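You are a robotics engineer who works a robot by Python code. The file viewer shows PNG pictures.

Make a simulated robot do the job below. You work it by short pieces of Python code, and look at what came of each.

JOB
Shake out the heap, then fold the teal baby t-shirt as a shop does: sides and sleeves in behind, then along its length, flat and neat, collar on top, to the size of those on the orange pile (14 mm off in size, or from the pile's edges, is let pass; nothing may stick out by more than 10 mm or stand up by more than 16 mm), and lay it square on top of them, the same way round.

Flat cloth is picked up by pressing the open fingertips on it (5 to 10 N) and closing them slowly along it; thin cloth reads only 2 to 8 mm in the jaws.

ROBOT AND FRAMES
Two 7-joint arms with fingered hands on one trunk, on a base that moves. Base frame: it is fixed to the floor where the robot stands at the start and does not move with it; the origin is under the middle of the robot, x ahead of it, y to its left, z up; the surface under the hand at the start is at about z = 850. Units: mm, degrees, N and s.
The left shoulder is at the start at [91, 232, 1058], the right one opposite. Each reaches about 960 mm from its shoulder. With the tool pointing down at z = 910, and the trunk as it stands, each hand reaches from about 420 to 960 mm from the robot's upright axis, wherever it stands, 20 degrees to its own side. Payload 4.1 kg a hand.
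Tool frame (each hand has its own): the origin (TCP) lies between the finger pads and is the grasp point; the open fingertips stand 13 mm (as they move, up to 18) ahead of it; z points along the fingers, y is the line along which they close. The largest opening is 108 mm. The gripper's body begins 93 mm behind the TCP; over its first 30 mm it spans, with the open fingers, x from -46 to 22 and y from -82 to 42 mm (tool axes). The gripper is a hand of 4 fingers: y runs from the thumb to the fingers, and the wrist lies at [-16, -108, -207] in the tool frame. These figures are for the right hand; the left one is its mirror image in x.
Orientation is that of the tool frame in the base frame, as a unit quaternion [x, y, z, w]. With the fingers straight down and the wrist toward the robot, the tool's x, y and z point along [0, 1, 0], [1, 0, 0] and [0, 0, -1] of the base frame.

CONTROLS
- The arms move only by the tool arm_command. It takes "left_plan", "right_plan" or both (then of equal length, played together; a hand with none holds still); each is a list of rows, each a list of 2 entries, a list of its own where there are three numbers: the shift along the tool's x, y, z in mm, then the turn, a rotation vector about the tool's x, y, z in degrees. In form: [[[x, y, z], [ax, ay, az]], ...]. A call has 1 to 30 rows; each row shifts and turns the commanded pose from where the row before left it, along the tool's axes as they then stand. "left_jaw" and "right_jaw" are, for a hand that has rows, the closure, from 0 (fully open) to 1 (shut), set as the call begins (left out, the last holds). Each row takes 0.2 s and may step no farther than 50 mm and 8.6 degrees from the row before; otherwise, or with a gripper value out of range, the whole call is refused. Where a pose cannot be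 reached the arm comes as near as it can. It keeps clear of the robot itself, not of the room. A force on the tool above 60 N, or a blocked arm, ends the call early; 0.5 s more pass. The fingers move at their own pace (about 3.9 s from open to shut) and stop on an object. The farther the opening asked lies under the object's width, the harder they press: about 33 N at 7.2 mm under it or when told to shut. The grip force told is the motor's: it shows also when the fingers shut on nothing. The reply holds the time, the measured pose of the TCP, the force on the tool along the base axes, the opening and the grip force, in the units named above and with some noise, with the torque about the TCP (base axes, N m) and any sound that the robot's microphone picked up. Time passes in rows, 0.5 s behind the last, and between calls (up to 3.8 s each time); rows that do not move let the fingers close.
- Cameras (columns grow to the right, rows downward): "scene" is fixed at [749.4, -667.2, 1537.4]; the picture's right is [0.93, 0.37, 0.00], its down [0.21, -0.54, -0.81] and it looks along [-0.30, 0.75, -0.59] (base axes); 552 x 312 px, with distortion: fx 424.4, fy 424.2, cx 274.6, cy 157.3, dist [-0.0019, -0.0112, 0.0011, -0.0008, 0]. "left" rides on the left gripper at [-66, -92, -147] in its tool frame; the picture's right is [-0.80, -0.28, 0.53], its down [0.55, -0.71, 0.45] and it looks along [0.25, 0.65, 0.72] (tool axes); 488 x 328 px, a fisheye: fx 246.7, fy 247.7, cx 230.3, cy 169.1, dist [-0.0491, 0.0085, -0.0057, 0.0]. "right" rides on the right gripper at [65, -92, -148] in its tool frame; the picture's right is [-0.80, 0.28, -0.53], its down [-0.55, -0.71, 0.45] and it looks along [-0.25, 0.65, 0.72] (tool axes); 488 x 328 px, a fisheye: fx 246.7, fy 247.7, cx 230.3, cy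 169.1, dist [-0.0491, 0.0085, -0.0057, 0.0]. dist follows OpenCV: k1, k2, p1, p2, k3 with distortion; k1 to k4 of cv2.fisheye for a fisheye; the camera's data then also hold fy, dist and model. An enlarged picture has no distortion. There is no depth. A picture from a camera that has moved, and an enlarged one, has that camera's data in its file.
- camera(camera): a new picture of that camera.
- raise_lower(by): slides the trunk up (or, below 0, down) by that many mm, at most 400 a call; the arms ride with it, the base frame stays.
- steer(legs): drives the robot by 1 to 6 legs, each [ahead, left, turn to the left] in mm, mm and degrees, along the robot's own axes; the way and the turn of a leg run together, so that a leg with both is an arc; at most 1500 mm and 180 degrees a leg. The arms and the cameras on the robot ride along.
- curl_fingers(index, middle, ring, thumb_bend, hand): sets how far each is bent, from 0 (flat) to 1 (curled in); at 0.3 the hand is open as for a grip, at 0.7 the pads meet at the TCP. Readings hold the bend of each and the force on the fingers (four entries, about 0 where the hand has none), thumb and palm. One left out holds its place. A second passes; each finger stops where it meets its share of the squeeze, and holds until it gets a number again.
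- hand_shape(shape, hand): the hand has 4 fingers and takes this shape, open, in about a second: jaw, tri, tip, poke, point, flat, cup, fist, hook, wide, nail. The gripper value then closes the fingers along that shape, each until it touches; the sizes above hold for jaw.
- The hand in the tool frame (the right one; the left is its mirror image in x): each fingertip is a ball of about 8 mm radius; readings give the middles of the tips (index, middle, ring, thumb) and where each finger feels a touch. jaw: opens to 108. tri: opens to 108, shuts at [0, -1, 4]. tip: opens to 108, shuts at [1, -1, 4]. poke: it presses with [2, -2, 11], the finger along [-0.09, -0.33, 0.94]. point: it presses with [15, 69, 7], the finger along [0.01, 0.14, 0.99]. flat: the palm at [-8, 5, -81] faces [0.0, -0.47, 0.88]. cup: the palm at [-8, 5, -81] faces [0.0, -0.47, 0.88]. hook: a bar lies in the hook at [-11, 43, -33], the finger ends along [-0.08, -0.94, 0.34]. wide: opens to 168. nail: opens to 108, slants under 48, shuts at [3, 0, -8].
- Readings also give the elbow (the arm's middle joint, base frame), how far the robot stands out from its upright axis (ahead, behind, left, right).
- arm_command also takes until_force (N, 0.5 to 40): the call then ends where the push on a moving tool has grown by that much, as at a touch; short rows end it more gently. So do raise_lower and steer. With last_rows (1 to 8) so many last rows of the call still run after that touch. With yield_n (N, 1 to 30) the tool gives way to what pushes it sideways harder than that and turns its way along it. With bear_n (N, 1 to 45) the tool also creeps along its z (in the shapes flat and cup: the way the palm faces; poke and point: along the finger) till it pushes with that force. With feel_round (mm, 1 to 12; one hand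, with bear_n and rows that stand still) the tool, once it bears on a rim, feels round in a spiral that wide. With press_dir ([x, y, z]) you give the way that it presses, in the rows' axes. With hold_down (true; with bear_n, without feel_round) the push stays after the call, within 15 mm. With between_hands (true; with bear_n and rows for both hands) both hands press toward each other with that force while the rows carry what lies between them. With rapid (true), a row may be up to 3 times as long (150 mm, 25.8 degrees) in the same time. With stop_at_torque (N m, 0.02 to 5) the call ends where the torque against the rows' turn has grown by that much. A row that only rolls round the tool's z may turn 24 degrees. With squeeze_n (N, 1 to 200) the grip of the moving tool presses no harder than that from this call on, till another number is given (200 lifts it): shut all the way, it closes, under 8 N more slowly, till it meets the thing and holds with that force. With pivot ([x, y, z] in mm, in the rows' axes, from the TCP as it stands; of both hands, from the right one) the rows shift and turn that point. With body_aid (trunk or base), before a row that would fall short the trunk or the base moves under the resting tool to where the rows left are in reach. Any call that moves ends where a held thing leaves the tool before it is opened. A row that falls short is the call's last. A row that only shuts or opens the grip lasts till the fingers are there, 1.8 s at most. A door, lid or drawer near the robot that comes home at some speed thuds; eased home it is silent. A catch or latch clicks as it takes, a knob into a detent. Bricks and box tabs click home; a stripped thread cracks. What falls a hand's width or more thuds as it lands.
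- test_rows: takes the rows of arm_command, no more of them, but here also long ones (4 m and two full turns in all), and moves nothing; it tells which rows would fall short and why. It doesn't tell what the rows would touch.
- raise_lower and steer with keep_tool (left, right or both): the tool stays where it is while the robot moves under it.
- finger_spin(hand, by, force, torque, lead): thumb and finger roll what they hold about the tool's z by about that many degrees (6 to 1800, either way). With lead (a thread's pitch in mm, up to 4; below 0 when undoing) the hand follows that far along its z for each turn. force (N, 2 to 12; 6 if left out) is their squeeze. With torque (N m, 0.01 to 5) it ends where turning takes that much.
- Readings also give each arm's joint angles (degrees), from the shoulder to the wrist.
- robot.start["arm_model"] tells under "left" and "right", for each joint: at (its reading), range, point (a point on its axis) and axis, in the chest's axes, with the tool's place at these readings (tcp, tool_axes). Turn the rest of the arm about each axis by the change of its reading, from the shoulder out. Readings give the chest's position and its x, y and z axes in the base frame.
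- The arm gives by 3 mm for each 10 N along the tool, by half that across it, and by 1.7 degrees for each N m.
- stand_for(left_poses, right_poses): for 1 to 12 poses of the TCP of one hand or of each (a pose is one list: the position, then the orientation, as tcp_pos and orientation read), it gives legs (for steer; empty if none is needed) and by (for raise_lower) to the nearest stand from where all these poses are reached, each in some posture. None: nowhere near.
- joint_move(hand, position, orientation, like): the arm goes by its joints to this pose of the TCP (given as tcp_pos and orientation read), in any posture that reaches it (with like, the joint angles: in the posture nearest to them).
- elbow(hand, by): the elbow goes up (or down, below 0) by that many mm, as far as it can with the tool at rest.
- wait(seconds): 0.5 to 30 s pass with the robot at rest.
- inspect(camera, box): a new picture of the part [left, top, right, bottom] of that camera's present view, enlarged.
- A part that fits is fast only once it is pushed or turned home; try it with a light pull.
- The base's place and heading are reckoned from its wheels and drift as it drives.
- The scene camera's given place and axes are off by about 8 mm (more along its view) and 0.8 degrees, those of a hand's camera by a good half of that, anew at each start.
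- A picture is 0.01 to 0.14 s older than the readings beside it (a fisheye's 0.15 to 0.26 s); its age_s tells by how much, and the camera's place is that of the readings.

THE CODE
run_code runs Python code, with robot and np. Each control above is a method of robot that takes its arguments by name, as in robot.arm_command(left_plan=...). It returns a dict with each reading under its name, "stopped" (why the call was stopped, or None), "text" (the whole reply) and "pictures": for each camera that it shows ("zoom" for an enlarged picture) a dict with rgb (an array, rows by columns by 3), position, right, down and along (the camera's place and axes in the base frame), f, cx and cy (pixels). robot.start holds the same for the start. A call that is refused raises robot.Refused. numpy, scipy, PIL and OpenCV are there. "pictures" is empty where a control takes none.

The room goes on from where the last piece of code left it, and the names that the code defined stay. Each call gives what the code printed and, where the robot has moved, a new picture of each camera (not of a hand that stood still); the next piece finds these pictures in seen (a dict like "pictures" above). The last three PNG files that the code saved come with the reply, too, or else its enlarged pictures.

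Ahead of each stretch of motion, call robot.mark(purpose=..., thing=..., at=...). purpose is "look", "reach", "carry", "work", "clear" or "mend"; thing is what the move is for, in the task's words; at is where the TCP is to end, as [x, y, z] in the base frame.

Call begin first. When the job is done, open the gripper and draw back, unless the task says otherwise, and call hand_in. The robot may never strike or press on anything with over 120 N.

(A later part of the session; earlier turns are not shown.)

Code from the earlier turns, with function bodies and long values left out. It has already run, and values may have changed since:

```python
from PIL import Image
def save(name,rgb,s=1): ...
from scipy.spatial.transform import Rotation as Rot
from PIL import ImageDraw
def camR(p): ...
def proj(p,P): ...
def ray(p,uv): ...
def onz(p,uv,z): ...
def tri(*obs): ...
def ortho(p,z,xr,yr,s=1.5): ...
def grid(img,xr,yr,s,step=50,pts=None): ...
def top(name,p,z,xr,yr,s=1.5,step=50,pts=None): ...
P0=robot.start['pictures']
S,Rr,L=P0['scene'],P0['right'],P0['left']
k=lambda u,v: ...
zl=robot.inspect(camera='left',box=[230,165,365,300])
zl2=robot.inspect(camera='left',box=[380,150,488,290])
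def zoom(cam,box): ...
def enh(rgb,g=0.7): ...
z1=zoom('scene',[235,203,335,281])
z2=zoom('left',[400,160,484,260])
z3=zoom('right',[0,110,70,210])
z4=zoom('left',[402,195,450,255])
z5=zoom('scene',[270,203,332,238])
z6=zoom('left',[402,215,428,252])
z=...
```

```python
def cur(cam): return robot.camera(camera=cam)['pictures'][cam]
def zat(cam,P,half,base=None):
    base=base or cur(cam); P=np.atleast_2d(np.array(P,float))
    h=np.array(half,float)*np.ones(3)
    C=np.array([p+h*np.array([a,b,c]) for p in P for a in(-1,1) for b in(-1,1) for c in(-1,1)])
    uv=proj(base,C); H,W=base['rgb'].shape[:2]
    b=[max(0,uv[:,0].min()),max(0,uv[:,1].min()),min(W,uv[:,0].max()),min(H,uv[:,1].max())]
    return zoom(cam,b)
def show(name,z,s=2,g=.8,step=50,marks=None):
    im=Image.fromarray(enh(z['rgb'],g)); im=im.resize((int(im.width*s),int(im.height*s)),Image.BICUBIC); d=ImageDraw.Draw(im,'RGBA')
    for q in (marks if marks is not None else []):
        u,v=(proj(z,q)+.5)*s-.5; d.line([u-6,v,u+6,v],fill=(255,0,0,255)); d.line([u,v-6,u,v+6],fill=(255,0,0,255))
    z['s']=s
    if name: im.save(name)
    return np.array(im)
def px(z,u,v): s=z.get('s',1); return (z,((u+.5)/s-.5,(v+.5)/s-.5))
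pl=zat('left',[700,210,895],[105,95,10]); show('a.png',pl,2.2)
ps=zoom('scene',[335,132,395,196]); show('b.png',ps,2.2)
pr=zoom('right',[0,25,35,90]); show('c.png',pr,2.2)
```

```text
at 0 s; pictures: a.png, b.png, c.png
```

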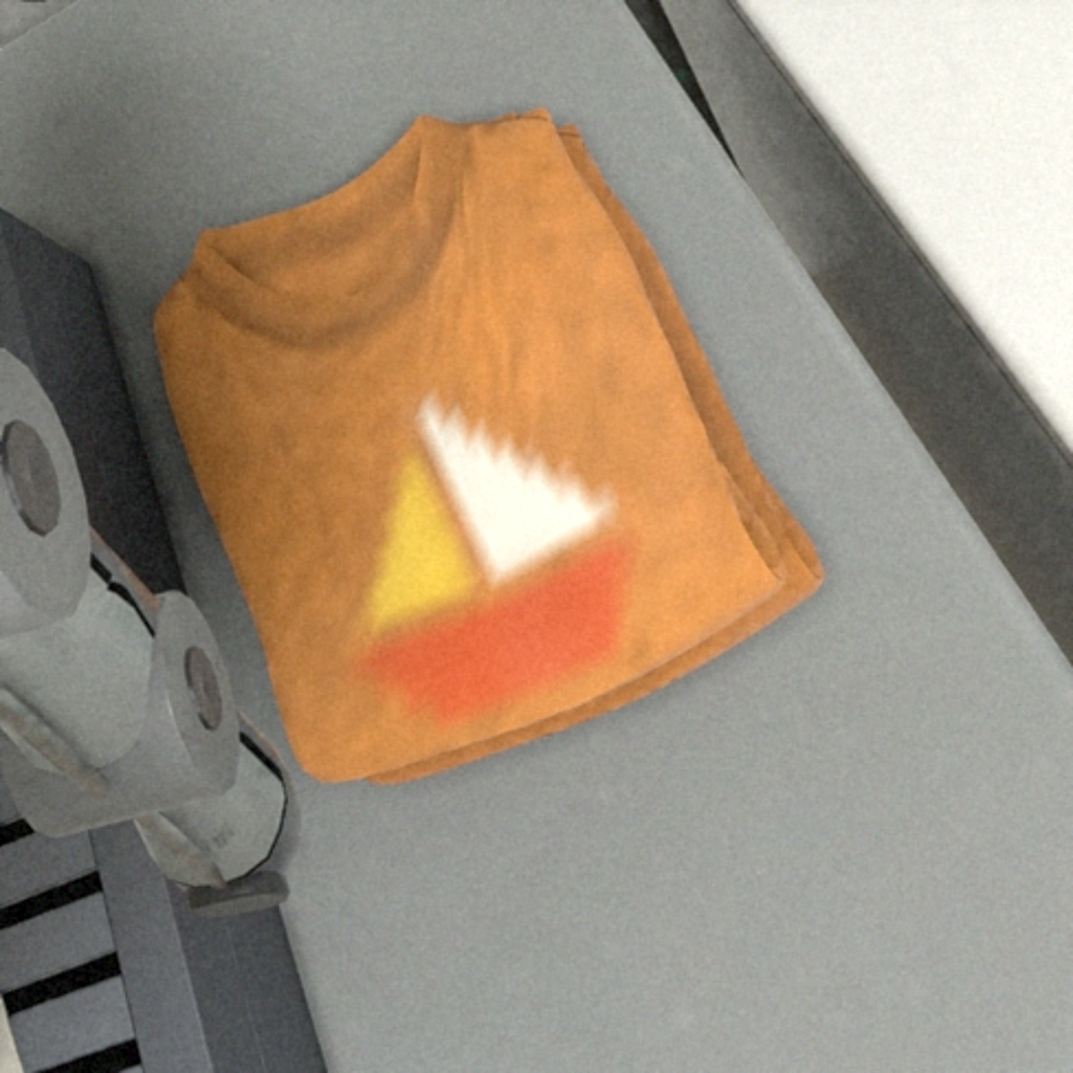

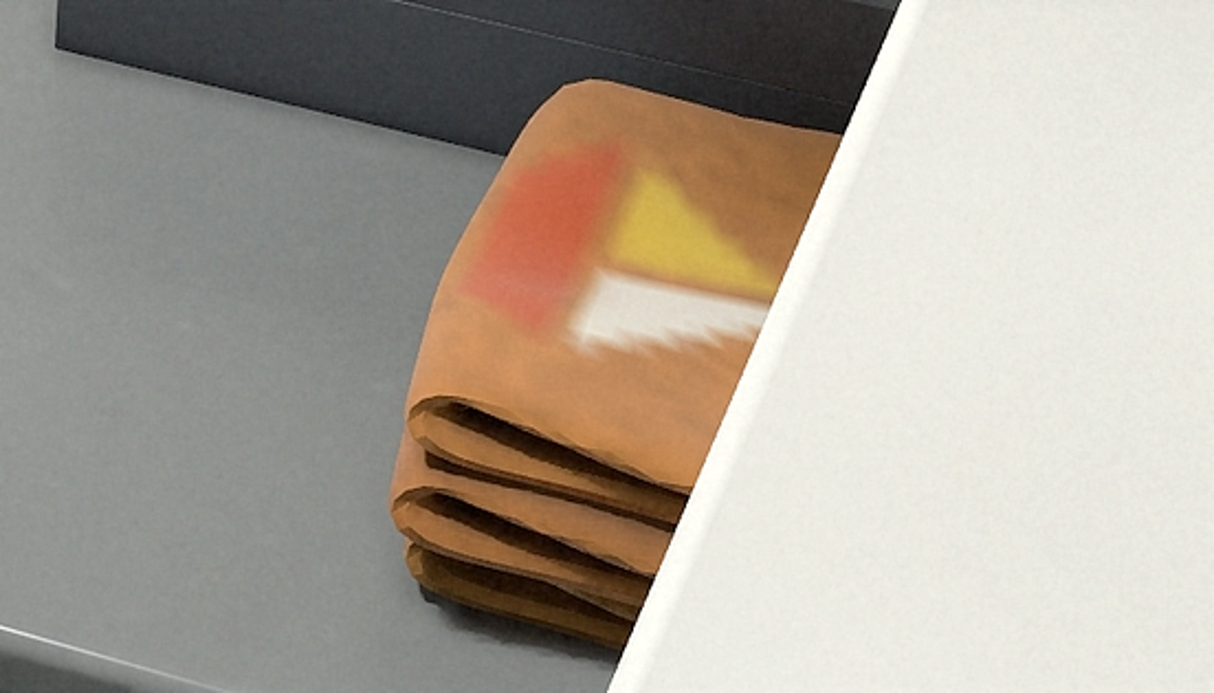

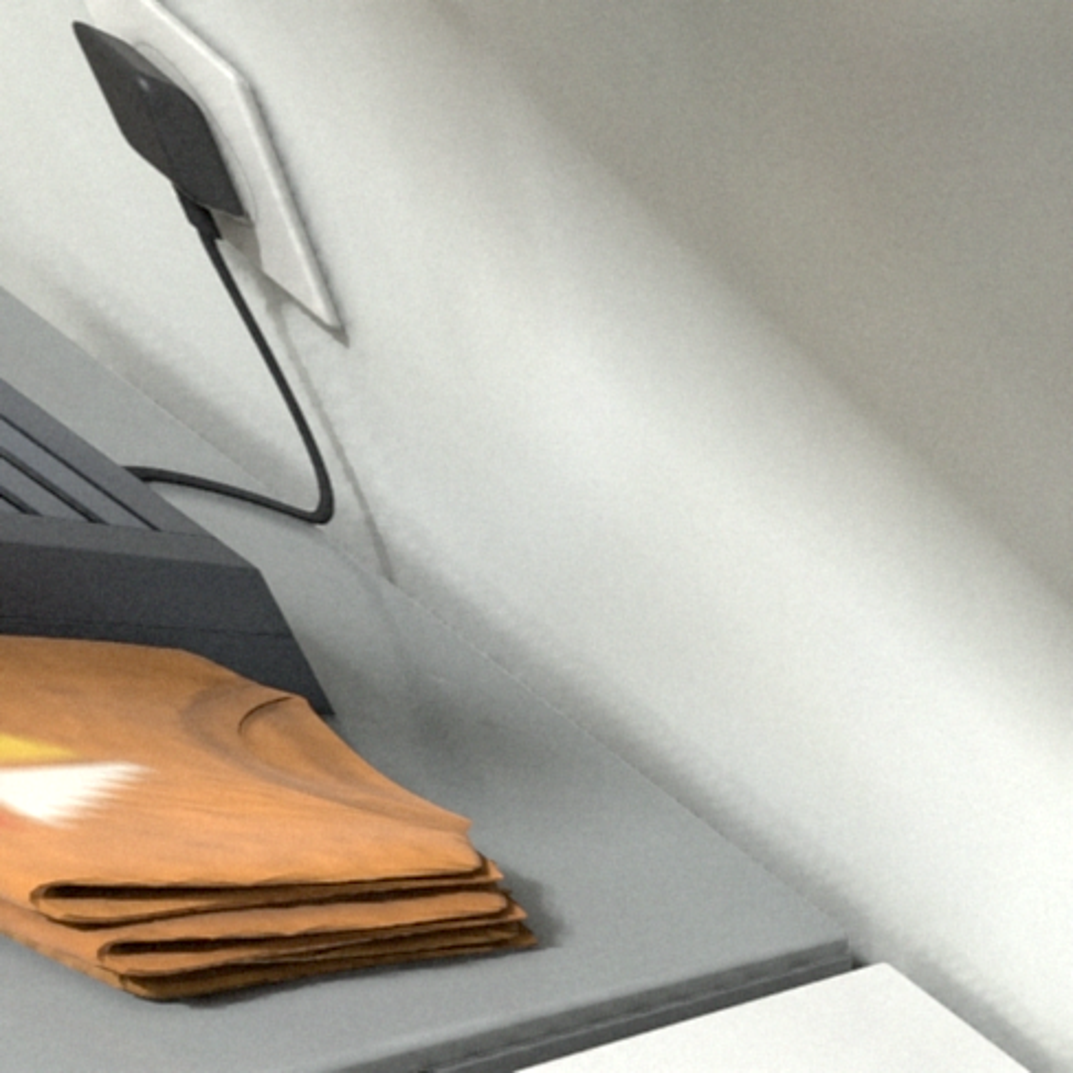

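```python
print('sail corner',tri(px(pl,495,585),px(ps,598,272)))
print('hull L',tri(px(pl,358,660),px(ps,622,140)))
print('hull R',tri(px(pl,638,535),px(ps,545,340)))
print('near right',tri(px(pl,780,580),px(ps,412,412),px(pr,32,895)))
print('collar R',tri(px(pl,422,115),px(pr,470,822)))
print('collar L',tri(px(pl,203,234),px(pr,303,698)))
print('sh R',tri(px(pl,552,125),px(pr,484,862)))
print('sail tip',tri(px(pl,430,395),px(pr,150,768)))
for n,uv in dict(nr=(780,580),nl=(310,778),fl=(155,315),fr=(552,122),cr=(422,115),cl=(203,234),nm=(560,700)).items():
    print(n,onz(*px(pl,*uv),915).round(1))
z1['s']=z2['s']=z3['s']=z4['s']=z5['s']=z6['s']=2.4
print('A',tri(px(z1,574,82),px(z2,840,316)))
print('pleat',tri(px(z5,782,322),px(z4,560,538)))
print('B?',tri(px(z5,856,70),px(z4,190,737)))
print('B2',tri(px(z5,1222,325),px(z4,75,465)))
print('B3',tri(px(z5,748,105),px(z4,470,748)))
print('sleeve near',tri(px(z1,194,151),px(z2,1155,535)))
print('sleeve far',tri(px(z1,965,690),px(z3,952,582)),tri(px(z1,1045,412),px(z4,487,152)))
print('floor things',onz(*px(z2,430,1060),15).round(),onz(*px(z2,160,1040),15).round(),onz(*px(z2,520,975),15).round(),onz(*px(z2,305,990),15).round())
top('a.png',pl,915,(590,830),(90,320),4,step=20)
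```

```text
sail corner (array([642.1, 200.7, 926.6]), [1.5, 1.5])
hull L (array([638.3, 239.7, 937.3]), [1.5, 1.5])
hull R (array([636.8, 162. , 932.5]), [2.4, 2.4])
near right (array([611.8, 140.8, 913.7]), [4.3, 7.3, 9.2])
collar R (array([776.8, 156.4, 902.8]), [7.5, 7.5])
collar L (array([781.1, 240.7, 905.6]), [6.8, 6.8])
sh R (array([751.2, 123.6, 906.8]), [4.1, 4.1])
sail tip (array([691.8, 196. , 909.2]), [7.2, 7.2])
nr [615.5 139.  915. ]
nl [621.8 271.5 915. ]
fl [766.4 264.8 915. ]
fr [752.3 122.4 915. ]
cr [778.1 154.7 915. ]
cl [783.4 238.  915. ]
nm [612.8 200.8 915. ]
A (array([504.3, -34.4, 902. ]), [1.7, 1.7])
pleat (array([567.8, -17.6, 890.6]), [0.0, 0.0])
B? (array([562.1,  34. , 879.1]), [2.1, 2.1])
B2 (array([604.4,  17.7, 871.5]), [1.1, 1.1])
B3 (array([552.3,  11.4, 890.8]), [2.2, 2.2])
sleeve near (array([419.9, -57.6, 870.9]), [2.4, 2.4])
sleeve far (array([ 622.8, -136.2,  856.6]), [7.0, 7.0]) (array([620.4, -60.7, 868.6]), [1.6, 1.6])
floor things [-67. 588.  15.] [-40. 962.  15.] [-20. 438.  15.] [-14. 719.  15.]
at 0 s; pictures: a.png
```

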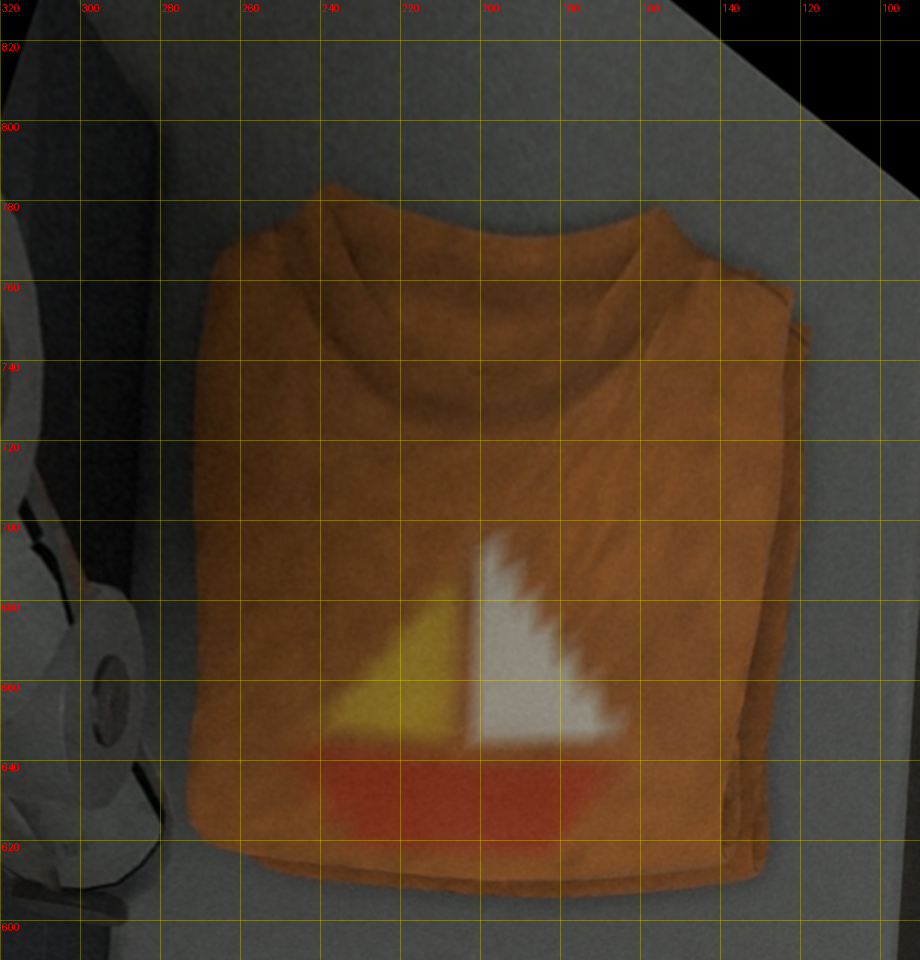

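```python
st=dict(robot.start)
def pose(h,r=None):
    r=r or st; return np.array(r[h+'_tcp_pos'],float),Rot.from_quat(r[h+'_orientation'])
def tips(h,r=None):
    r=r or st; p,R=pose(h,r); return p+R.apply(np.array(r[h+'_fingertips']))
def circ(name,z,Ps,rad=8,s=2,g=.7):
    im=Image.fromarray(show(None,z,s,g)); d=ImageDraw.Draw(im)
    for q in Ps:
        u,v=(proj(z,q)+.5)*s-.5; dep=(q-z['position'])@z['along']; r=rad*z['f']*s/dep
        d.ellipse([u-r,v-r,u+r,v+r],outline=(255,0,0))
    if name: im.save(name)
    return np.array(im)
fr=zat('right',tips('right'),14); circ('a.png',fr,tips('right'))
fl=zat('left',tips('left'),14); circ('b.png',fl,tips('left'))
s1=zat('scene',tips('right'),14); s2=zat('scene',tips('left'),14)
save('c.png',np.vstack([circ(None,s1,tips('right')),circ(None,s2,tips('left'))]))
```

```text
at 0 s; pictures: a.png, b.png, c.png
```

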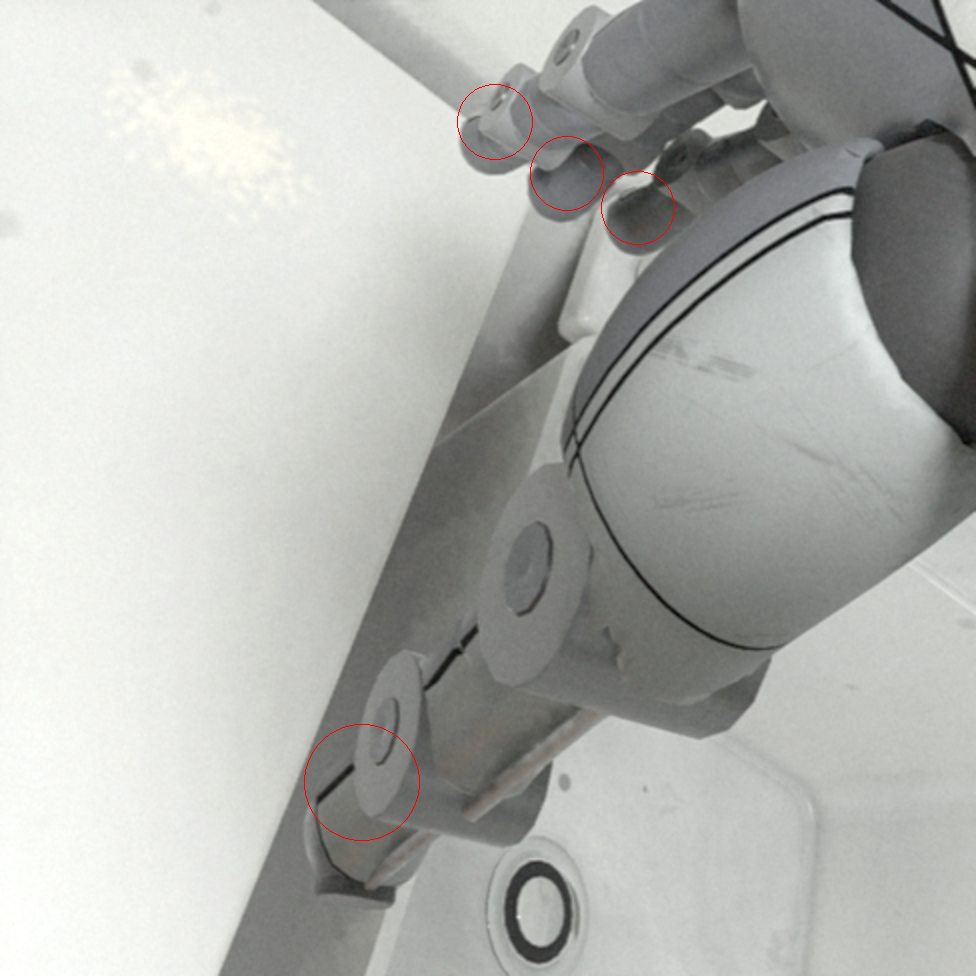

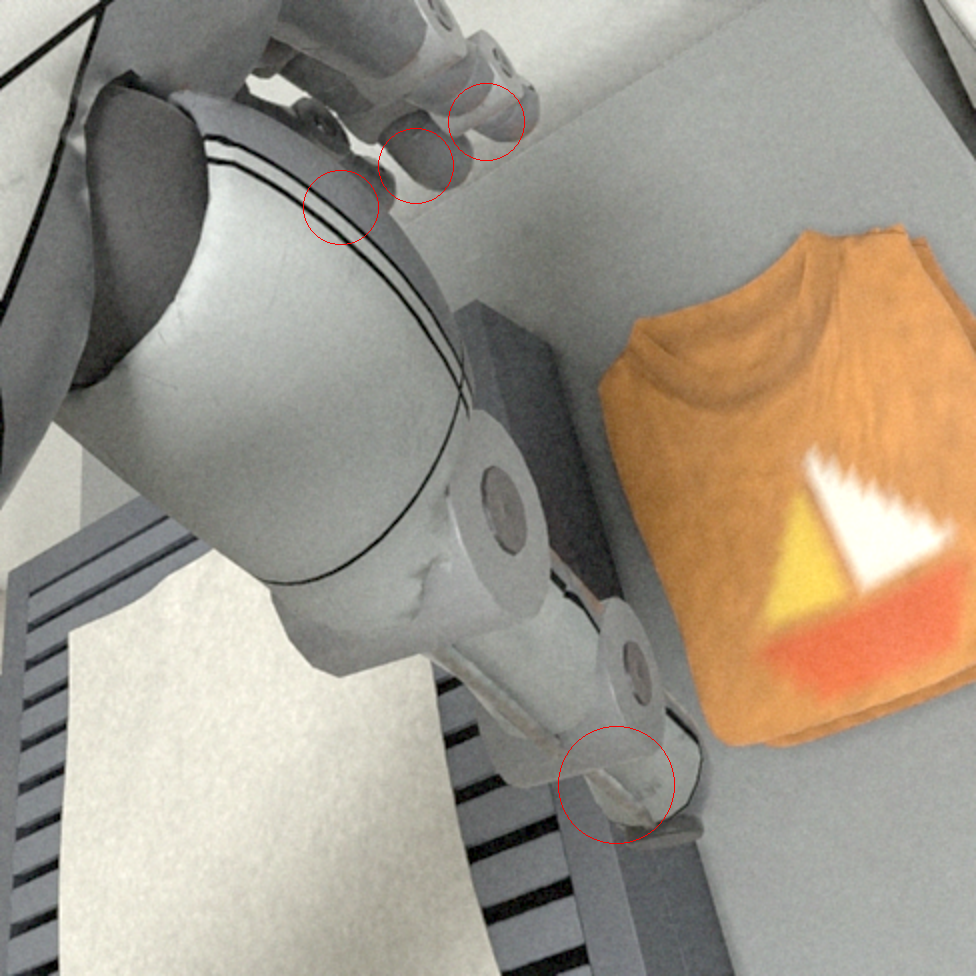

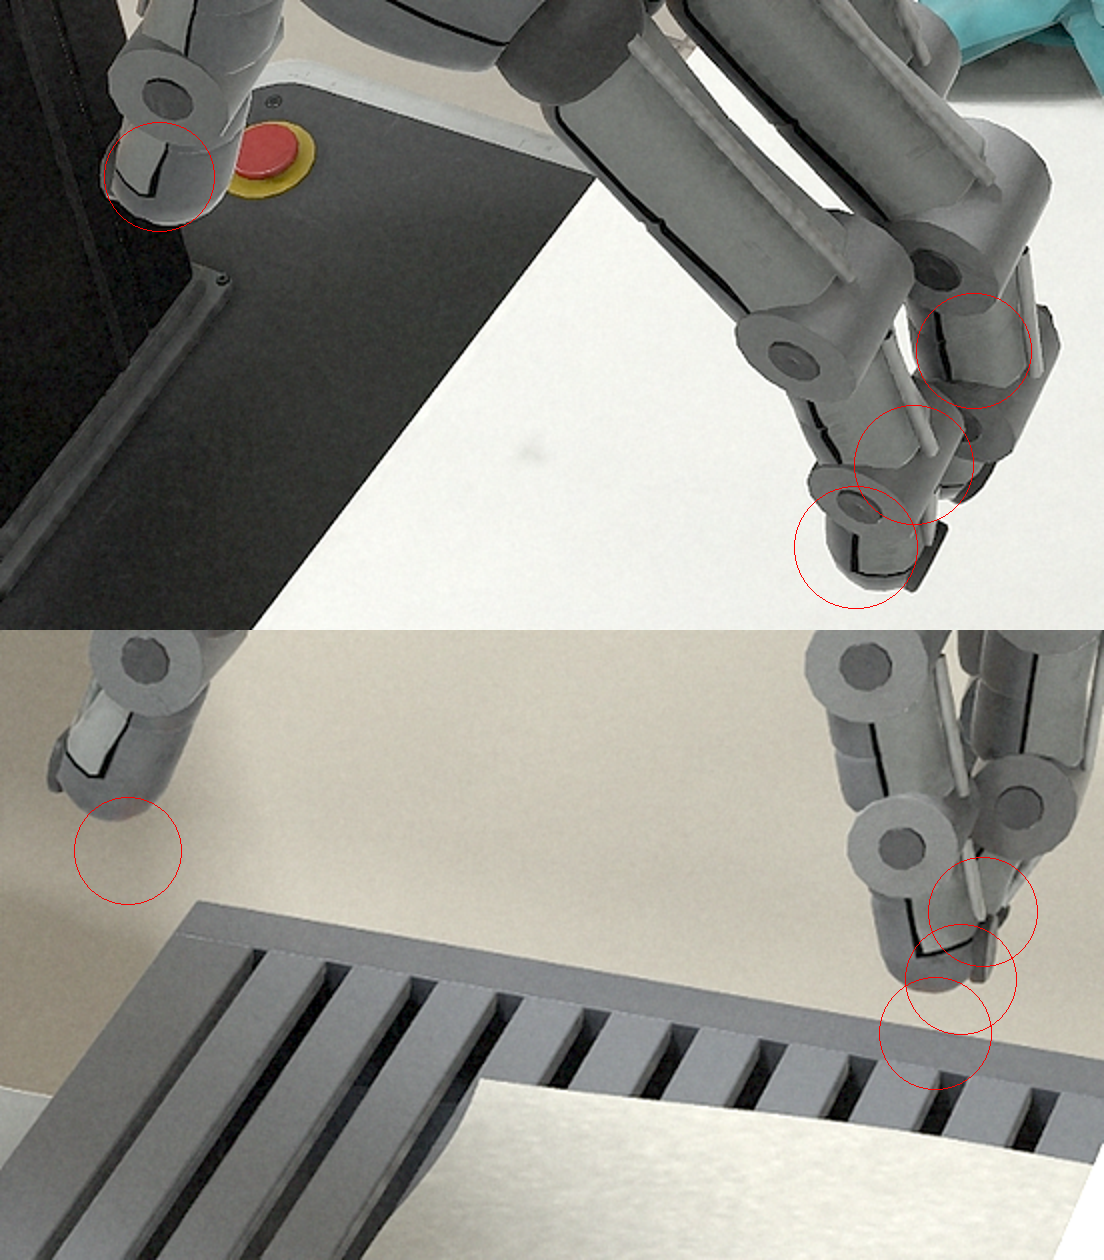

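```python
LM={'farleft':[933,39,852],'spotA':[743,-10,851],'spotB':[689,-308,851],'spotC':[572,-310,851],'spotD':[562,-268,851],'spotE':[862,-325,851],'spotF':[465,-143,851],'spotG':[408,-258,851],'nearleft':[395,72,851],'greynear':[385,110,851]}
def sheet(cam,names,half=18,s=.62,cols=5):
    base=cur(cam); out={}; ims=[]
    for n in names:
        uv=proj(base,np.array(LM[n],float)); H,W=base['rgb'].shape[:2]
        if not(3<uv[0]<W-3 and 3<uv[1]<H-3): continue
        try: z=zat(cam,LM[n],half,base)
        except Exception as e: print(n,e); continue
        im=Image.fromarray(show(None,z,s,1.6,marks=[np.array(LM[n],float)])); ImageDraw.Draw(im).text((3,3),'%s %d'%(n,len(ims)),fill=(255,0,0)); out[n]=z; z['cell']=len(ims); ims.append(im)
    w,h=ims[0].size; rows=(len(ims)+cols-1)//cols; M=Image.new('RGB',(w*cols,h*rows))
    for i,im in enumerate(ims):
        M.paste(im,((i%cols)*w,(i//cols)*h))
    for n,z in out.items(): z['off']=((z['cell']%cols)*w,(z['cell']//cols)*h)
    return out,M
def spx(z,u,v): return px(z,u-z['off'][0],v-z['off'][1])
shR,M=sheet('right',LM,cols=4); M.save('a.png')
shL,M=sheet('left',LM,cols=4); M.save('b.png')
shS,M=sheet('scene',LM,cols=4); M.save('c.png')
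```

```text
at 0 s; pictures: a.png, b.png, c.png
```

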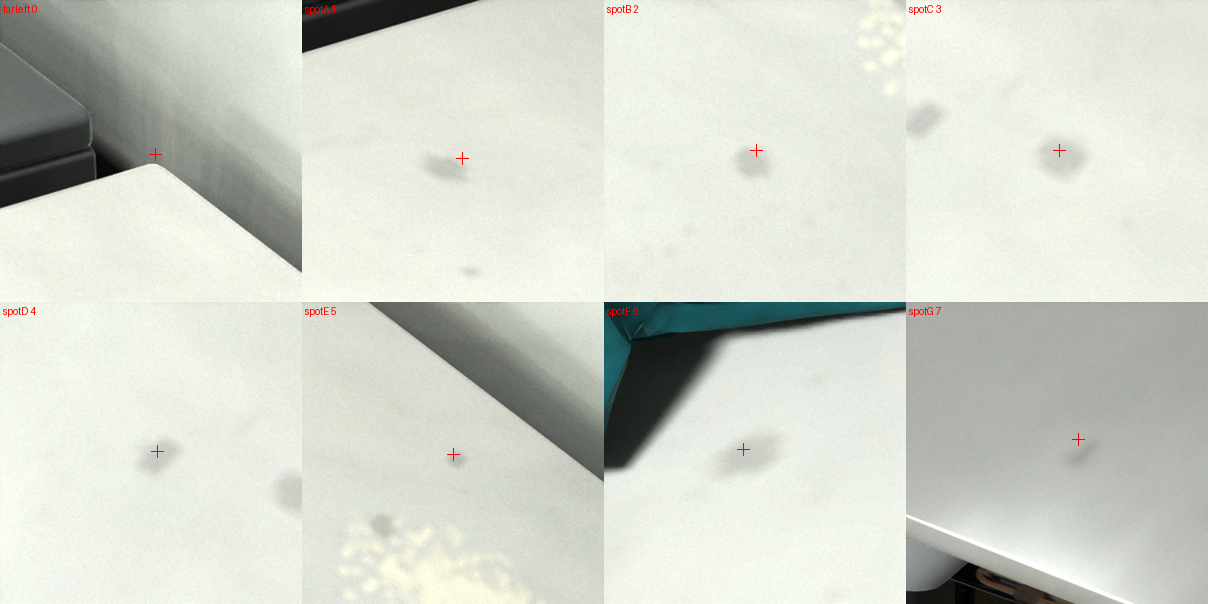

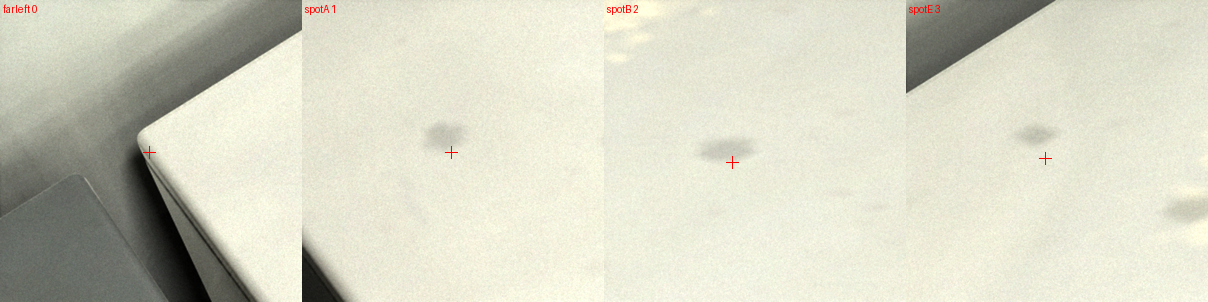

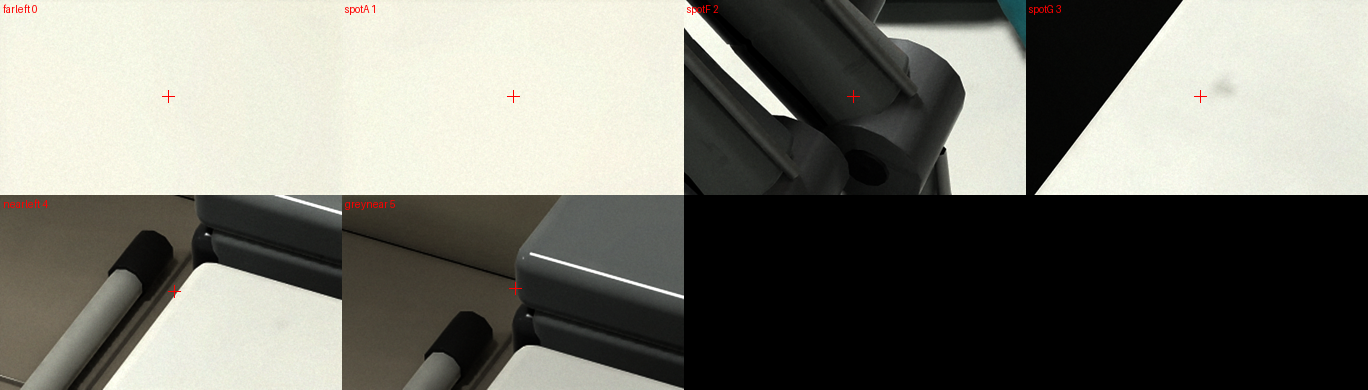

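```python
from scipy.optimize import least_squares
OBS=[]
def slim(p): return {a:b for a,b in p.items() if a!='rgb'}
def ob(cam,o,name,sig=0.8): OBS.append((cam,slim(o[0]),o[1],name,sig))
for n,uv in dict(farleft=(153,162),spotA=(446,167),spotB=(753,162),spotC=(1062,158),spotD=(158,456),spotE=(456,460),spotF=(749,454),spotG=(1080,453)).items(): ob('right',spx(shR[n],*uv),n,1.5 if n=='farleft' else .7)
for n,uv in dict(farleft=(137,135),spotA=(445,135),spotB=(727,150),spotE=(1036,134)).items(): ob('left',spx(shL[n],*uv),n,1.5 if n=='farleft' else .7)
ob('scene',spx(shS['spotG'],1225,88),'spotG'); ob('scene',spx(shS['nearleft'],203,261),'nearleft',1.5); ob('left',px(z2,783,655),'nearleft',2)
for n,l in dict(sail=[('left',pl,495,585),('scene',ps,598,272)],hullL=[('left',pl,358,660),('scene',ps,622,140)],colR=[('left',pl,422,115),('right',pr,470,822)],colL=[('left',pl,203,234),('right',pr,303,698)],
   A=[('scene',z1,574,82),('left',z2,840,316)],pleat=[('scene',z5,782,322),('left',z4,560,538)],B=[('scene',z5,856,70),('left',z4,190,737)],B2=[('scene',z5,1222,325),('left',z4,75,465)],
   slv=[('scene',z1,965,690),('right',z3,952,582),('left',z2,755,24)],slv2=[('scene',z1,1045,412),('left',z4,487,152)]).items():
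    for c,z,u,v in l: ob(c,px(z,u,v),n,2)
TIPN={'right':np.array([[9,61.5,3.8],[-10,62,3.7],[-28,62,0.2],[-7,-61,2.2]])}; TIPN['left']=TIPN['right']*[-1,1,1]
def tipsN(h): p,R=pose(h); return p+R.apply(TIPN[h])
tr,tl=tipsN('right'),tipsN('left')
for uv,q in zip([(495,142),(564,186),(638,220)],tr): ob('right',px(fr,*uv),q,1.2)
for uv,q in zip([(505,108),(438,155)],tl): ob('left',px(fl,*uv),q,1.2)
ob('scene',px(s1,165,170),tr[3],1.5); ob('scene',px(s1,872,543),tr[2],1.5); ob('scene',px(s2,112,767-630),tl[3],1.5); ob('scene',px(s2,930,945-630),tl[2],1.5)
CAL={c:np.zeros(6) for c in('left','right','scene')}
def fix(p,c,cal=None):
    x=CAL[c] if cal is None else cal; R=camR(p); q=dict(p); R2=Rot.from_rotvec(np.radians(x[3:])).as_matrix().T@R
    q['position']=np.asarray(p['position'])+x[:3]@R; q['right'],q['down'],q['along']=R2; q['raw']=slim(p) ; return q
ZT=850.; ZPRI=(850,3)
def BA(verbose=True):
    global ZT
    names=sorted({o[3] for o in OBS if isinstance(o[3],str)})
    X0=[]
    for n in names:
        l=[(o[1],o[2]) for o in OBS if isinstance(o[3],str) and o[3]==n]
        X0.append(onz(*l[0],850) if n.startswith('spot') or len(l)<2 else tri(*l)[0])
    cs=['left','right','scene']; ci=[cs.index(o[0]) for o in OBS]
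    Rm=np.array([camR(o[1]) for o in OBS]); Pm=np.array([o[1]['position'] for o in OBS]); dc=np.array([camR(o[1])@ray(o[1],o[2]) for o in OBS]); sg=np.array([o[4] for o in OBS])
    def res(x,raw=False):
        cal=x[:18].reshape(3,6); X=x[19:].reshape(-1,3); Rc=Rot.from_rotvec(np.radians(cal[:,3:])).as_matrix()
        T=np.array([X[names.index(o[3])] if isinstance(o[3],str) else o[3] for o in OBS])
        c=np.einsum('nij,nj->ni',Rm,T-Pm)-cal[ci,:3]; d=np.einsum('nij,nj->ni',Rc[ci],dc); e=np.cross(c,d)
        if raw: return np.linalg.norm(e,axis=1)
        r=[(e/sg[:,None]).ravel(),(cal/np.array([[3]*3+[.35]*3]*2+[[6,6,10]+[.6]*3])).ravel(),[(x[18]-ZPRI[0])/ZPRI[1]],[(X[i,2]-x[18])/.3 for i,n in enumerate(names) if n.startswith('spot') or n in('farleft','nearleft')]]
        return np.concatenate(r)
    s=least_squares(res,np.concatenate([np.zeros(18),[850],np.ravel(X0)]),loss='soft_l1',f_scale=2)
    for i,c in enumerate(cs): CAL[c]=s.x[6*i:6*i+6]
    ZT=s.x[18]; X=dict(zip(names,s.x[19:].reshape(-1,3)))
    for n in LM:
        if n in X: LM[n]=X[n]
    if verbose:
        print({c:v.round(2) for c,v in CAL.items()},ZT); e=res(s.x,True)
        print('rms',np.sqrt((e**2).mean()).round(2),[(o[0],o[3] if isinstance(o[3],str) else 'tip',round(a,1)) for o,a in zip(OBS,e) if a>1.8])
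    return X
X=BA(); print({n:v.round(1) for n,v in X.items()})
```

```text
{'left': array([-4.19,  1.99, -0.6 , -0.15, -0.02,  0.14]), 'right': array([-0.94, -1.5 ,  2.98,  0.5 ,  0.39,  0.64]), 'scene': array([-1.37, -3.78, -0.89, -0.67,  0.15,  0.51])} 851.3600832236287
rms 2.4 [('left', 'nearleft', np.float64(2.0)), ('scene', 'tip', np.float64(3.8)), ('scene', 'tip', np.float64(14.6))]
{'A': array([502.7, -33.5, 890.9]), 'B': array([561.8,  36.5, 865.3]), 'B2': array([604.9,  19.6, 857.7]), 'colL': array([789.3, 246.8, 904.6]), 'colR': array([784.4, 161.3, 901.7]), 'farleft': array([946.9,  42.5, 851.3]), 'hullL': array([641.3, 251.3, 917.7]), 'nearleft': array([405. ,  73.7, 851.4]), 'pleat': array([567.6, -16.6, 878.5]), 'sail': array([645. , 209.7, 908.3]), 'slv': array([ 628.1, -140.5,  858.9]), 'slv2': array([620.9, -60.7, 856.7]), 'spotA': array([748.7,  -7.3, 851.4]), 'spotB': array([ 693.3, -307.7,  851.3]), 'spotC': array([ 579. , -309.7,  851.4]), 'spotD': array([ 570. , -266.7,  851.4]), 'spotE': array([ 871.7, -327.2,  851.4]), 'spotF': array([ 474.7, -142.4,  851.4]), 'spotG': array([ 414.7, -258.5,  851.3])}
at 0 s; pictures: none, as the robot has not moved
```

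```python
o=OBS.pop(); OBS.append((o[0],o[1],o[2],tl[0],1.5))
X=BA(); print({n:v.round(1) for n,v in X.items()})
from scipy.spatial.transform import Slerp
from scipy.interpolate import PchipInterpolator
R0=Rot.from_matrix(np.array([[0,1,0],[1,0,0],[0,0,-1]],float).T)
def ori(yaw=0,pitch=0,roll=0):
    # yaw: where tool y points; pitch>0: fingers lean toward tool y (wrist goes down); roll about the heading
    return Rot.from_euler('z',yaw,degrees=True)*Rot.from_euler('x',roll,degrees=True)*Rot.from_euler('y',-pitch,degrees=True)*R0
CMD={h:pose(h) for h in('left','right')}
def upd(r):
    for k_,v in r.items():
        if k_!='pictures': st[k_]=v
    return r
def sync(force=False):
    for h in CMD:
        p,R=pose(h)
        if force or np.linalg.norm(p-CMD[h][0])>2.0 or (R*CMD[h][1].inv()).magnitude()>np.radians(1.2): CMD[h]=(p,R)
def curve(h,wps,ts=None):
    P=np.array([CMD[h][0]]+[np.array(w[0],float) for w in wps]); Rs=[CMD[h][1]]
    for w in wps: Rs.append(w[1] if len(w)>1 and w[1] is not None else Rs[-1])
    return P,Rs
def plan(W,v=200,w=38,n=None,ease=True):
    hs=list(W); C={h:curve(h,W[h]) for h in hs}; m=len(W[hs[0]])
    dt=np.array([max(max(np.linalg.norm(C[h][0][i+1]-C[h][0][i])/v,np.degrees((C[h][1][i+1]*C[h][1][i].inv()).magnitude())/w) for h in hs) for i in range(m)])+1e-3
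    T=np.concatenate([[0],np.cumsum(dt)]); N=n or max(1,int(np.ceil(T[-1]/.2))+(1 if ease and T[-1]>.5 else 0))
    while True:
        u=np.arange(1,N+1)/N
        if ease and N>3:
            sp=np.minimum(1,np.minimum(np.arange(1,N+1),np.arange(N,0,-1))/1.8); u=np.cumsum(sp)/sp.sum()
        t=np.minimum(u*T[-1],T[-1]); out={}; ok=True; ends={}
        for h in hs:
            P,Rs=C[h]; Pi=PchipInterpolator(T,P)(t) if m>1 else P[0]+np.outer(t/T[-1],P[1]-P[0]); Ri=Slerp(T,Rot.concatenate(Rs))(t)
            p,R=CMD[h]; rows=[]
            for i in range(N):
                d=R.inv().apply(Pi[i]-p); a=np.degrees((R.inv()*Ri[i]).as_rotvec()); rows.append([d.round(3).tolist(),a.round(4).tolist()]); p,R=Pi[i],Ri[i]
                if np.linalg.norm(d)>49.5 or np.linalg.norm(a)>8.5: ok=False
            out[h]=rows; ends[h]=[(Pi[i],Ri[i]) for i in range(N)]
        if ok: return out,ends
        N+=1
def test(W,**k):
    rows,_=plan(W,**k); N=len(next(iter(rows.values())))
    if N>30:
        k=dict(k); k['n']=30; rows,_=plan(W,**k)
    try: r=robot.test_rows(**{h+'_plan':rows[h][:30] for h in rows}); print(N,'rows:',r['text'][:700])
    except robot.Refused as e: print('refused',e)
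def rep(hs=('left','right')):
    for h in hs: print(h,np.array(st[h+'_tcp_pos']),'F',st[h+'_contact_force'],'w',st[h+'_grip_width'],'g',st[h+'_grip_force'],'ff',st[h+'_finger forces'],'elb',st[h+'_elbow'],'q',np.round(st[h+'_joint angles']).astype(int).tolist())
def go(W,jaw=None,v=200,w=38,n=None,ease=True,hold=0,quiet=False,**kw):
    rows,ends=plan(W,v,w,n,ease)
    for h in rows: rows[h]+= [[[0,0,0],[0,0,0]]]*hold; ends[h]+=[ends[h][-1]]*hold
    N=len(next(iter(rows.values()))); nc=int(np.ceil(N/30)); b=np.linspace(0,N,nc+1).round().astype(int)
    for i,j in zip(b[:-1],b[1:]):
        a={h+'_plan':rows[h][i:j] for h in rows}
        if jaw and i==0: a.update({h+'_jaw':float(x) for h,x in jaw.items()})
        r=upd(robot.arm_command(**a,**kw))
        for h in rows: CMD[h]=ends[h][j-1]
        if r['stopped']: print('STOPPED:',r['stopped']); sync(True); break
    err={h:round(float(np.linalg.norm(pose(h)[0]-ends[h][-1][0])),1) for h in rows}
    if not quiet: print('t',st['clock'],'err',err); rep(list(rows))
    extra=[l for l in r['text'].split('\n') if not l.startswith(('left_','right_','clock','trunk','robot x','stands','chest'))]
    if extra: print(extra)
    return r
def J(width): return float(np.clip(1-width/108,0,1))
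def Z(cam,P,half): 
    z=zat(cam,P,half); return fix(z,cam)
for yaw in(0,-15,-30):
  for pit in(35,50):
    R=ori(yaw,pit); A=np.array([515,-45,892.]); print(yaw,pit,end=' '); test({'right':[(A-R.apply([0,0,60])+[0,0,20],R),(A,R)]})
```

```text
{'left': array([-3.94,  1.68, -1.56, -0.29,  0.01,  0.14]), 'right': array([-0.87, -1.66,  2.44,  0.42,  0.36,  0.56]), 'scene': array([-0.8 , -2.15,  3.91, -0.69,  0.07,  0.79])} 851.281158411038
rms 0.64 []
{'A': array([501.4, -34.7, 889.7]), 'B': array([560.3,  35.5, 863.2]), 'B2': array([603.5,  18.5, 855.7]), 'colL': array([788.2, 246.8, 903.9]), 'colR': array([783.2, 161.1, 901.3]), 'farleft': array([945.2,  42.3, 851.3]), 'hullL': array([640.4, 252.2, 913.1]), 'nearleft': array([403.9,  72.4, 851.3]), 'pleat': array([566.2, -17.8, 876.9]), 'sail': array([644. , 210.1, 904.2]), 'slv': array([ 626.7, -141.3,  858.7]), 'slv2': array([619.4, -61.9, 855.3]), 'spotA': array([747.4,  -7.6, 851.3]), 'spotB': array([ 692.3, -308. ,  851.3]), 'spotC': array([ 578.1, -309.9,  851.3]), 'spotD': array([ 569. , -266.9,  851.3]), 'spotE': array([ 870.5, -327.2,  851.3]), 'spotF': array([ 473.6, -142.5,  851.3]), 'spotG': array([ 413.5, -258.6,  851.3])}
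0 35 17 rows: right hand would fall short: row 8, 9, 10, 11, 12, 13, 14, 15, 16, 17 (row 8: joint 4 at its end (1 is at the shoulder); short by 11.0 mm and 1.0 degrees; another posture of the arm reaches the last pose; with body_aid the robot looks for a place from which the rows are in reach)
right fingertips at the last pose, as now bent (base frame): [[566.0, -35.0, 925.0], [567.0, -54.0, 925.0], [565.0, -72.0, 929.0], [465.0, -51.0, 856.0]]
0 50 17 rows: right hand would fall short: row 6, 7, 8, 9, 10, 11, 12, 13, 14, 15, 16, 17 (row 6: joint 4 at its end (1 is at the shoulder); short by 20.0 mm and 2.0 degrees; another posture of the arm reaches the last pose; with body_aid the robot looks for a place from which the rows are in reach)
right fingertips at the last pose, as now bent (base frame): [[556.0, -35.0, 937.0], [557.0, -54.0, 938.0], [554.0, -72.0, 940.0], [476.0, -51.0, 845.0]]
-15 35 18 rows: right hand would fall short: row 9, 10, 11, 12, 13, 14, 15, 16, 17, 18 (row 9: joint 2, 4 at its end (1 is at the shoulder); short by 29.0 mm and 3.0 degrees; another posture of the arm reaches the last pose; with body_aid the robot looks for a place from which the rows are in reach)
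right fingertips at the last pose, as now bent (base frame): [[567.0, -49.0, 925.0], [563.0, -68.0, 925.0], [556.0, -85.0, 928.0], [465.0, -39.0, 856.0]]
-15 50 19 rows: right hand would fall short: row 7, 8, 9, 10, 11, 12, 13, 14, 15, 16, 17, 18, 19 (row 7: joint 4 at its end (1 is at the shoulder); short by 18.0 mm and 2.0 degrees; another posture of the arm reaches the last pose; with body_aid the robot looks for a place from which the rows are in reach)
right fingertips at the last pose, as now bent (base frame): [[557.0, -47.0, 937.0], [553.0, -65.0, 938.0], [546.0, -82.0, 941.0], [476.0, -41.0, 845.0]]
-30 35 19 rows: right hand would fall short: row 8, 9, 10, 11, 12, 13, 14, 15, 16, 17, 18 (row 8: joint 2 at its end (1 is at the shoulder); short by 21.0 mm and 2.0 degrees; another posture of the arm reaches the last pose; with body_aid the robot looks for a place from which the rows are in reach)
right fingertips at the last pose, as now bent (base frame): [[564.0, -63.0, 925.0], [555.0, -79.0, 925.0], [544.0, -94.0, 929.0], [468.0, -26.0, 856.0]]
-30 50 20 rows: right hand would fall short: row 8, 9, 10, 11, 12, 13, 14, 15, 16, 17, 18, 19, 20 (row 8: joint 2, 4 at its end (1 is at the shoulder); short by 20.0 mm and 2.0 degrees; another posture of the arm reaches the last pose; with body_aid the robot looks for a place from which the rows are in reach)
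right fingertips at the last pose, as now bent (base frame): [[555.0, -57.0, 937.0], [546.0, -74.0, 938.0], [534.0, -88.0, 940.0], [477.0, -31.0, 845.0]]
at 0 s; pictures: scene
```

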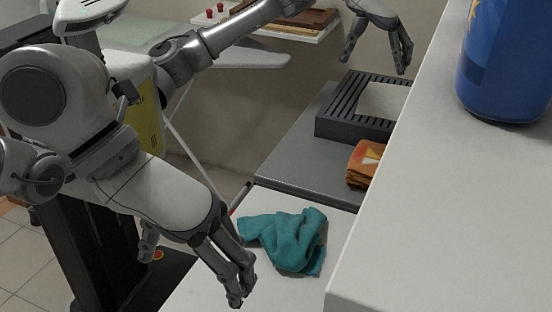

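```python
AM=robot.start['arm_model']
def chest(r=None):
    r=r or st; return np.array(r['chest position'],float),np.array(r['chest axes'],float)
def fk(h,q,ch=None):
    m=AM[h]; cp,ca=ch or chest(); R=np.eye(3); t=np.zeros(3); pts=[]
    for a,p,d in zip(m['axis'],m['point'],np.radians(np.array(q)-m['at'])):
        a=np.array(a)/np.linalg.norm(a); p=np.array(p); pts.append(R@p+t); Rj=Rot.from_rotvec(a*d).as_matrix(); t=t+R@(p-Rj@p); R=R@Rj
    P=R@np.array(m['tcp'])+t; Rt=R@np.array(m['tool_axes']).T
    return cp+ca.T@P,Rot.from_matrix(ca.T@Rt),[cp+ca.T@x for x in pts]
def ik(h,P,R,q0,ch=None,wreg=.03):
    rg=np.array(AM[h]['range']); q0=np.clip(np.array(q0,float),rg[:,0]+1,rg[:,1]-1); mid=rg.mean(1); hw=(rg[:,1]-rg[:,0])/2
    def f(q):
        p,r,_=fk(h,q,ch); return np.concatenate([p-P,np.degrees((r*R.inv()).as_rotvec())*3,wreg*(q-q0),3*((q-mid)/hw)**5])
    s=least_squares(f,q0,bounds=(rg[:,0],rg[:,1]),max_nfev=40); e=np.linalg.norm(f(s.x)[:6]); return s.x,e,np.min(np.minimum(s.x-rg[:,0],rg[:,1]-s.x))
for h in AM:
    p,r,pts=fk(h,st[h+'_joint angles']); print(p.round(1),np.round(pts).tolist())
def stand(x,y,dz): return (np.array([x+1.5,y,1032.6+dz]),np.eye(3))
import time
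t0=time.time()
for sx,sy,dz in[(0,0,200),(-80,0,150),(0,-200,200),(-60,-200,150),(-60,-200,250)]:
    print('stand',sx,sy,dz)
    for h,P,R in[('right',[515,-45,892],ori(0,45)),('right',[515,-45,892],ori(-25,45)),('right',[850,-350,865],ori(45,0)),('right',[450,-350,865],ori(45,0)),('left',[850,-120,865],ori(-45,0)),('left',[450,-120,865],ori(-45,0)),('right',[520,-350,1280],ori(45,30))]:
        q,e,mg=ik(h,np.array(P,float),R,st[h+'_joint angles'],stand(sx,sy,dz)); print('  ',h,P,q.round().astype(int),round(e,1),round(mg),fk(h,q,stand(sx,sy,dz))[2][3].round())
print(time.time()-t0)
```

```text
[ 630.5  189.6 1162.5] [[70.0, 166.0, 1033.0], [91.0, 231.0, 1058.0], [167.0, 308.0, 1098.0], [360.0, 462.0, 1206.0], [414.0, 380.0, 1257.0], [522.0, 206.0, 1369.0], [555.0, 206.0, 1326.0]]
[ 543.8 -406.3 1158.9] [[70.0, -166.0, 1033.0], [69.0, -239.0, 1033.0], [72.0, -323.0, 1112.0], [108.0, -509.0, 1304.0], [210.0, -477.0, 1332.0], [435.0, -423.0, 1366.0], [468.0, -423.0, 1322.0]]
stand 0 0 200
   right [515, -45, 892] [-66 147  47 142 164  46 -39] 197.1 0 [ 296. -476. 1412.]
   right [515, -45, 892] [-66 147  44 143 164  53 -31] 238.7 0 [ 296. -477. 1411.]
   right [850, -350, 865] [-66 147  36 100 111   5  -7] 224.8 0 [ 295. -480. 1408.]
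   right [450, -350, 865] [ -2  74 -21 132  63 -47   0] 0.1 12 [  88. -605. 1119.]
   left [850, -120, 865] [ 80  -2 -80  21  90 -33  -7] 26.0 19 [ 436.  100. 1153.]
   left [450, -120, 865] [ 62  24 -89 121  23 -72  72] 0.0 23 [ 425.  306. 1076.]
   right [520, -350, 1280] [  3  92  28 124 117 -47  -7] 0.0 20 [ 101. -620. 1266.]
stand -80 0 150
   right [515, -45, 892] [-66 147  51 134 164  43 -39] 183.4 0 [ 217. -474. 1364.]
   right [515, -45, 892] [-66 147  49 136 164  50 -32] 227.3 0 [ 217. -475. 1363.]
   right [850, -350, 865] [-66 147  39  95 103   4   0] 255.6 0 [ 215. -479. 1359.]
   right [450, -350, 865] [-65 144  27 118 110   5  -9] 0.2 1 [ 200. -496. 1356.]
   left [850, -120, 865] [ 83   0 -84  21  90 -26  -3] 70.9 19 [ 363.  106. 1123.]
   left [450, -120, 865] [ 68  27 -82 114  36 -66  64] 0.0 30 [ 365.  309. 1075.]
   right [520, -350, 1280] [-40 120  59 100 150 -38 -33] 0.2 14 [  59. -565. 1370.]
stand 0 -200 200
   right [515, -45, 892] [-66 147  59 142 164  36 -39] 323.7 0 [ 297. -672. 1417.]
   right [515, -45, 892] [-66 147  47 142   2 -41 148] 346.0 0 [ 296. -676. 1413.]
   right [850, -350, 865] [-66 147  46 108 122   5 -15] 279.8 0 [ 296. -676. 1412.]
   right [450, -350, 865] [-66 147  40 135 164  17 -56] 89.1 0 [ 296. -678. 1410.]
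   left [850, -120, 865] [ 72  19 -62  37  85 -47 -20] 0.2 35 [ 458.   50. 1141.]
   left [450, -120, 865] [ 48  55 -83 137  21 -60  59] 0.1 7 [ 325.  302. 1099.]
   right [520, -350, 1280] [ -7 144  23 136 139   7   0] 0.4 3 [ 121. -653. 1548.]
stand -60 -200 150
   right [515, -45, 892] [-66 147  49 134 -14 -34 144] 303.5 0 [ 237. -675. 1363.]
   right [515, -45, 892] [-66 147  51 138   4 -41 145] 331.1 0 [ 237. -674. 1364.]
   right [850, -350, 865] [-66 147  48 104 107   3   0] 293.1 0 [ 237. -675. 1363.]
   right [450, -350, 865] [-66 147  45 128 164  11 -53] 72.4 0 [ 236. -677. 1362.]
   left [850, -120, 865] [ 79  13 -62  21  90 -44 -30] 26.6 19 [ 4.05e+02 -1.00e+00  1.13e+03]
   left [450, -120, 865] [ 54  56 -75 133  36 -59  52] 0.1 11 [ 289.  296. 1084.]
   right [520, -350, 1280] [-31 135  50 123 101 -10  30] 0.1 12 [ 116. -704. 1437.]
stand -60 -200 250
   right [515, -45, 892] [-66 147  57 138 164  33 -39] 361.9 0 [ 237. -672. 1467.]
   right [515, -45, 892] [-66 147  44 137  -1 -37 150] 382.3 0 [ 236. -677. 1461.]
   right [850, -350, 865] [-66 147  45 107 127   7 -22] 350.7 0 [ 236. -677. 1462.]
   right [450, -350, 865] [-66 147  40 130 164  14 -56] 142.8 0 [ 236. -679. 1460.]
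   left [850, -120, 865] [ 72  11 -67  21  90 -32 -30] 43.9 19 [ 392.   -2. 1177.]
   left [450, -120, 865] [ 45  50 -79 123  25 -53  50] 0.0 21 [ 266.  283. 1120.]
   right [520, -350, 1280] [-27 146  33 128 141  10  -9] 0.4 1 [ 135. -648. 1577.]
1.823864221572876
at 0 s; pictures: none, as the robot has not moved
```

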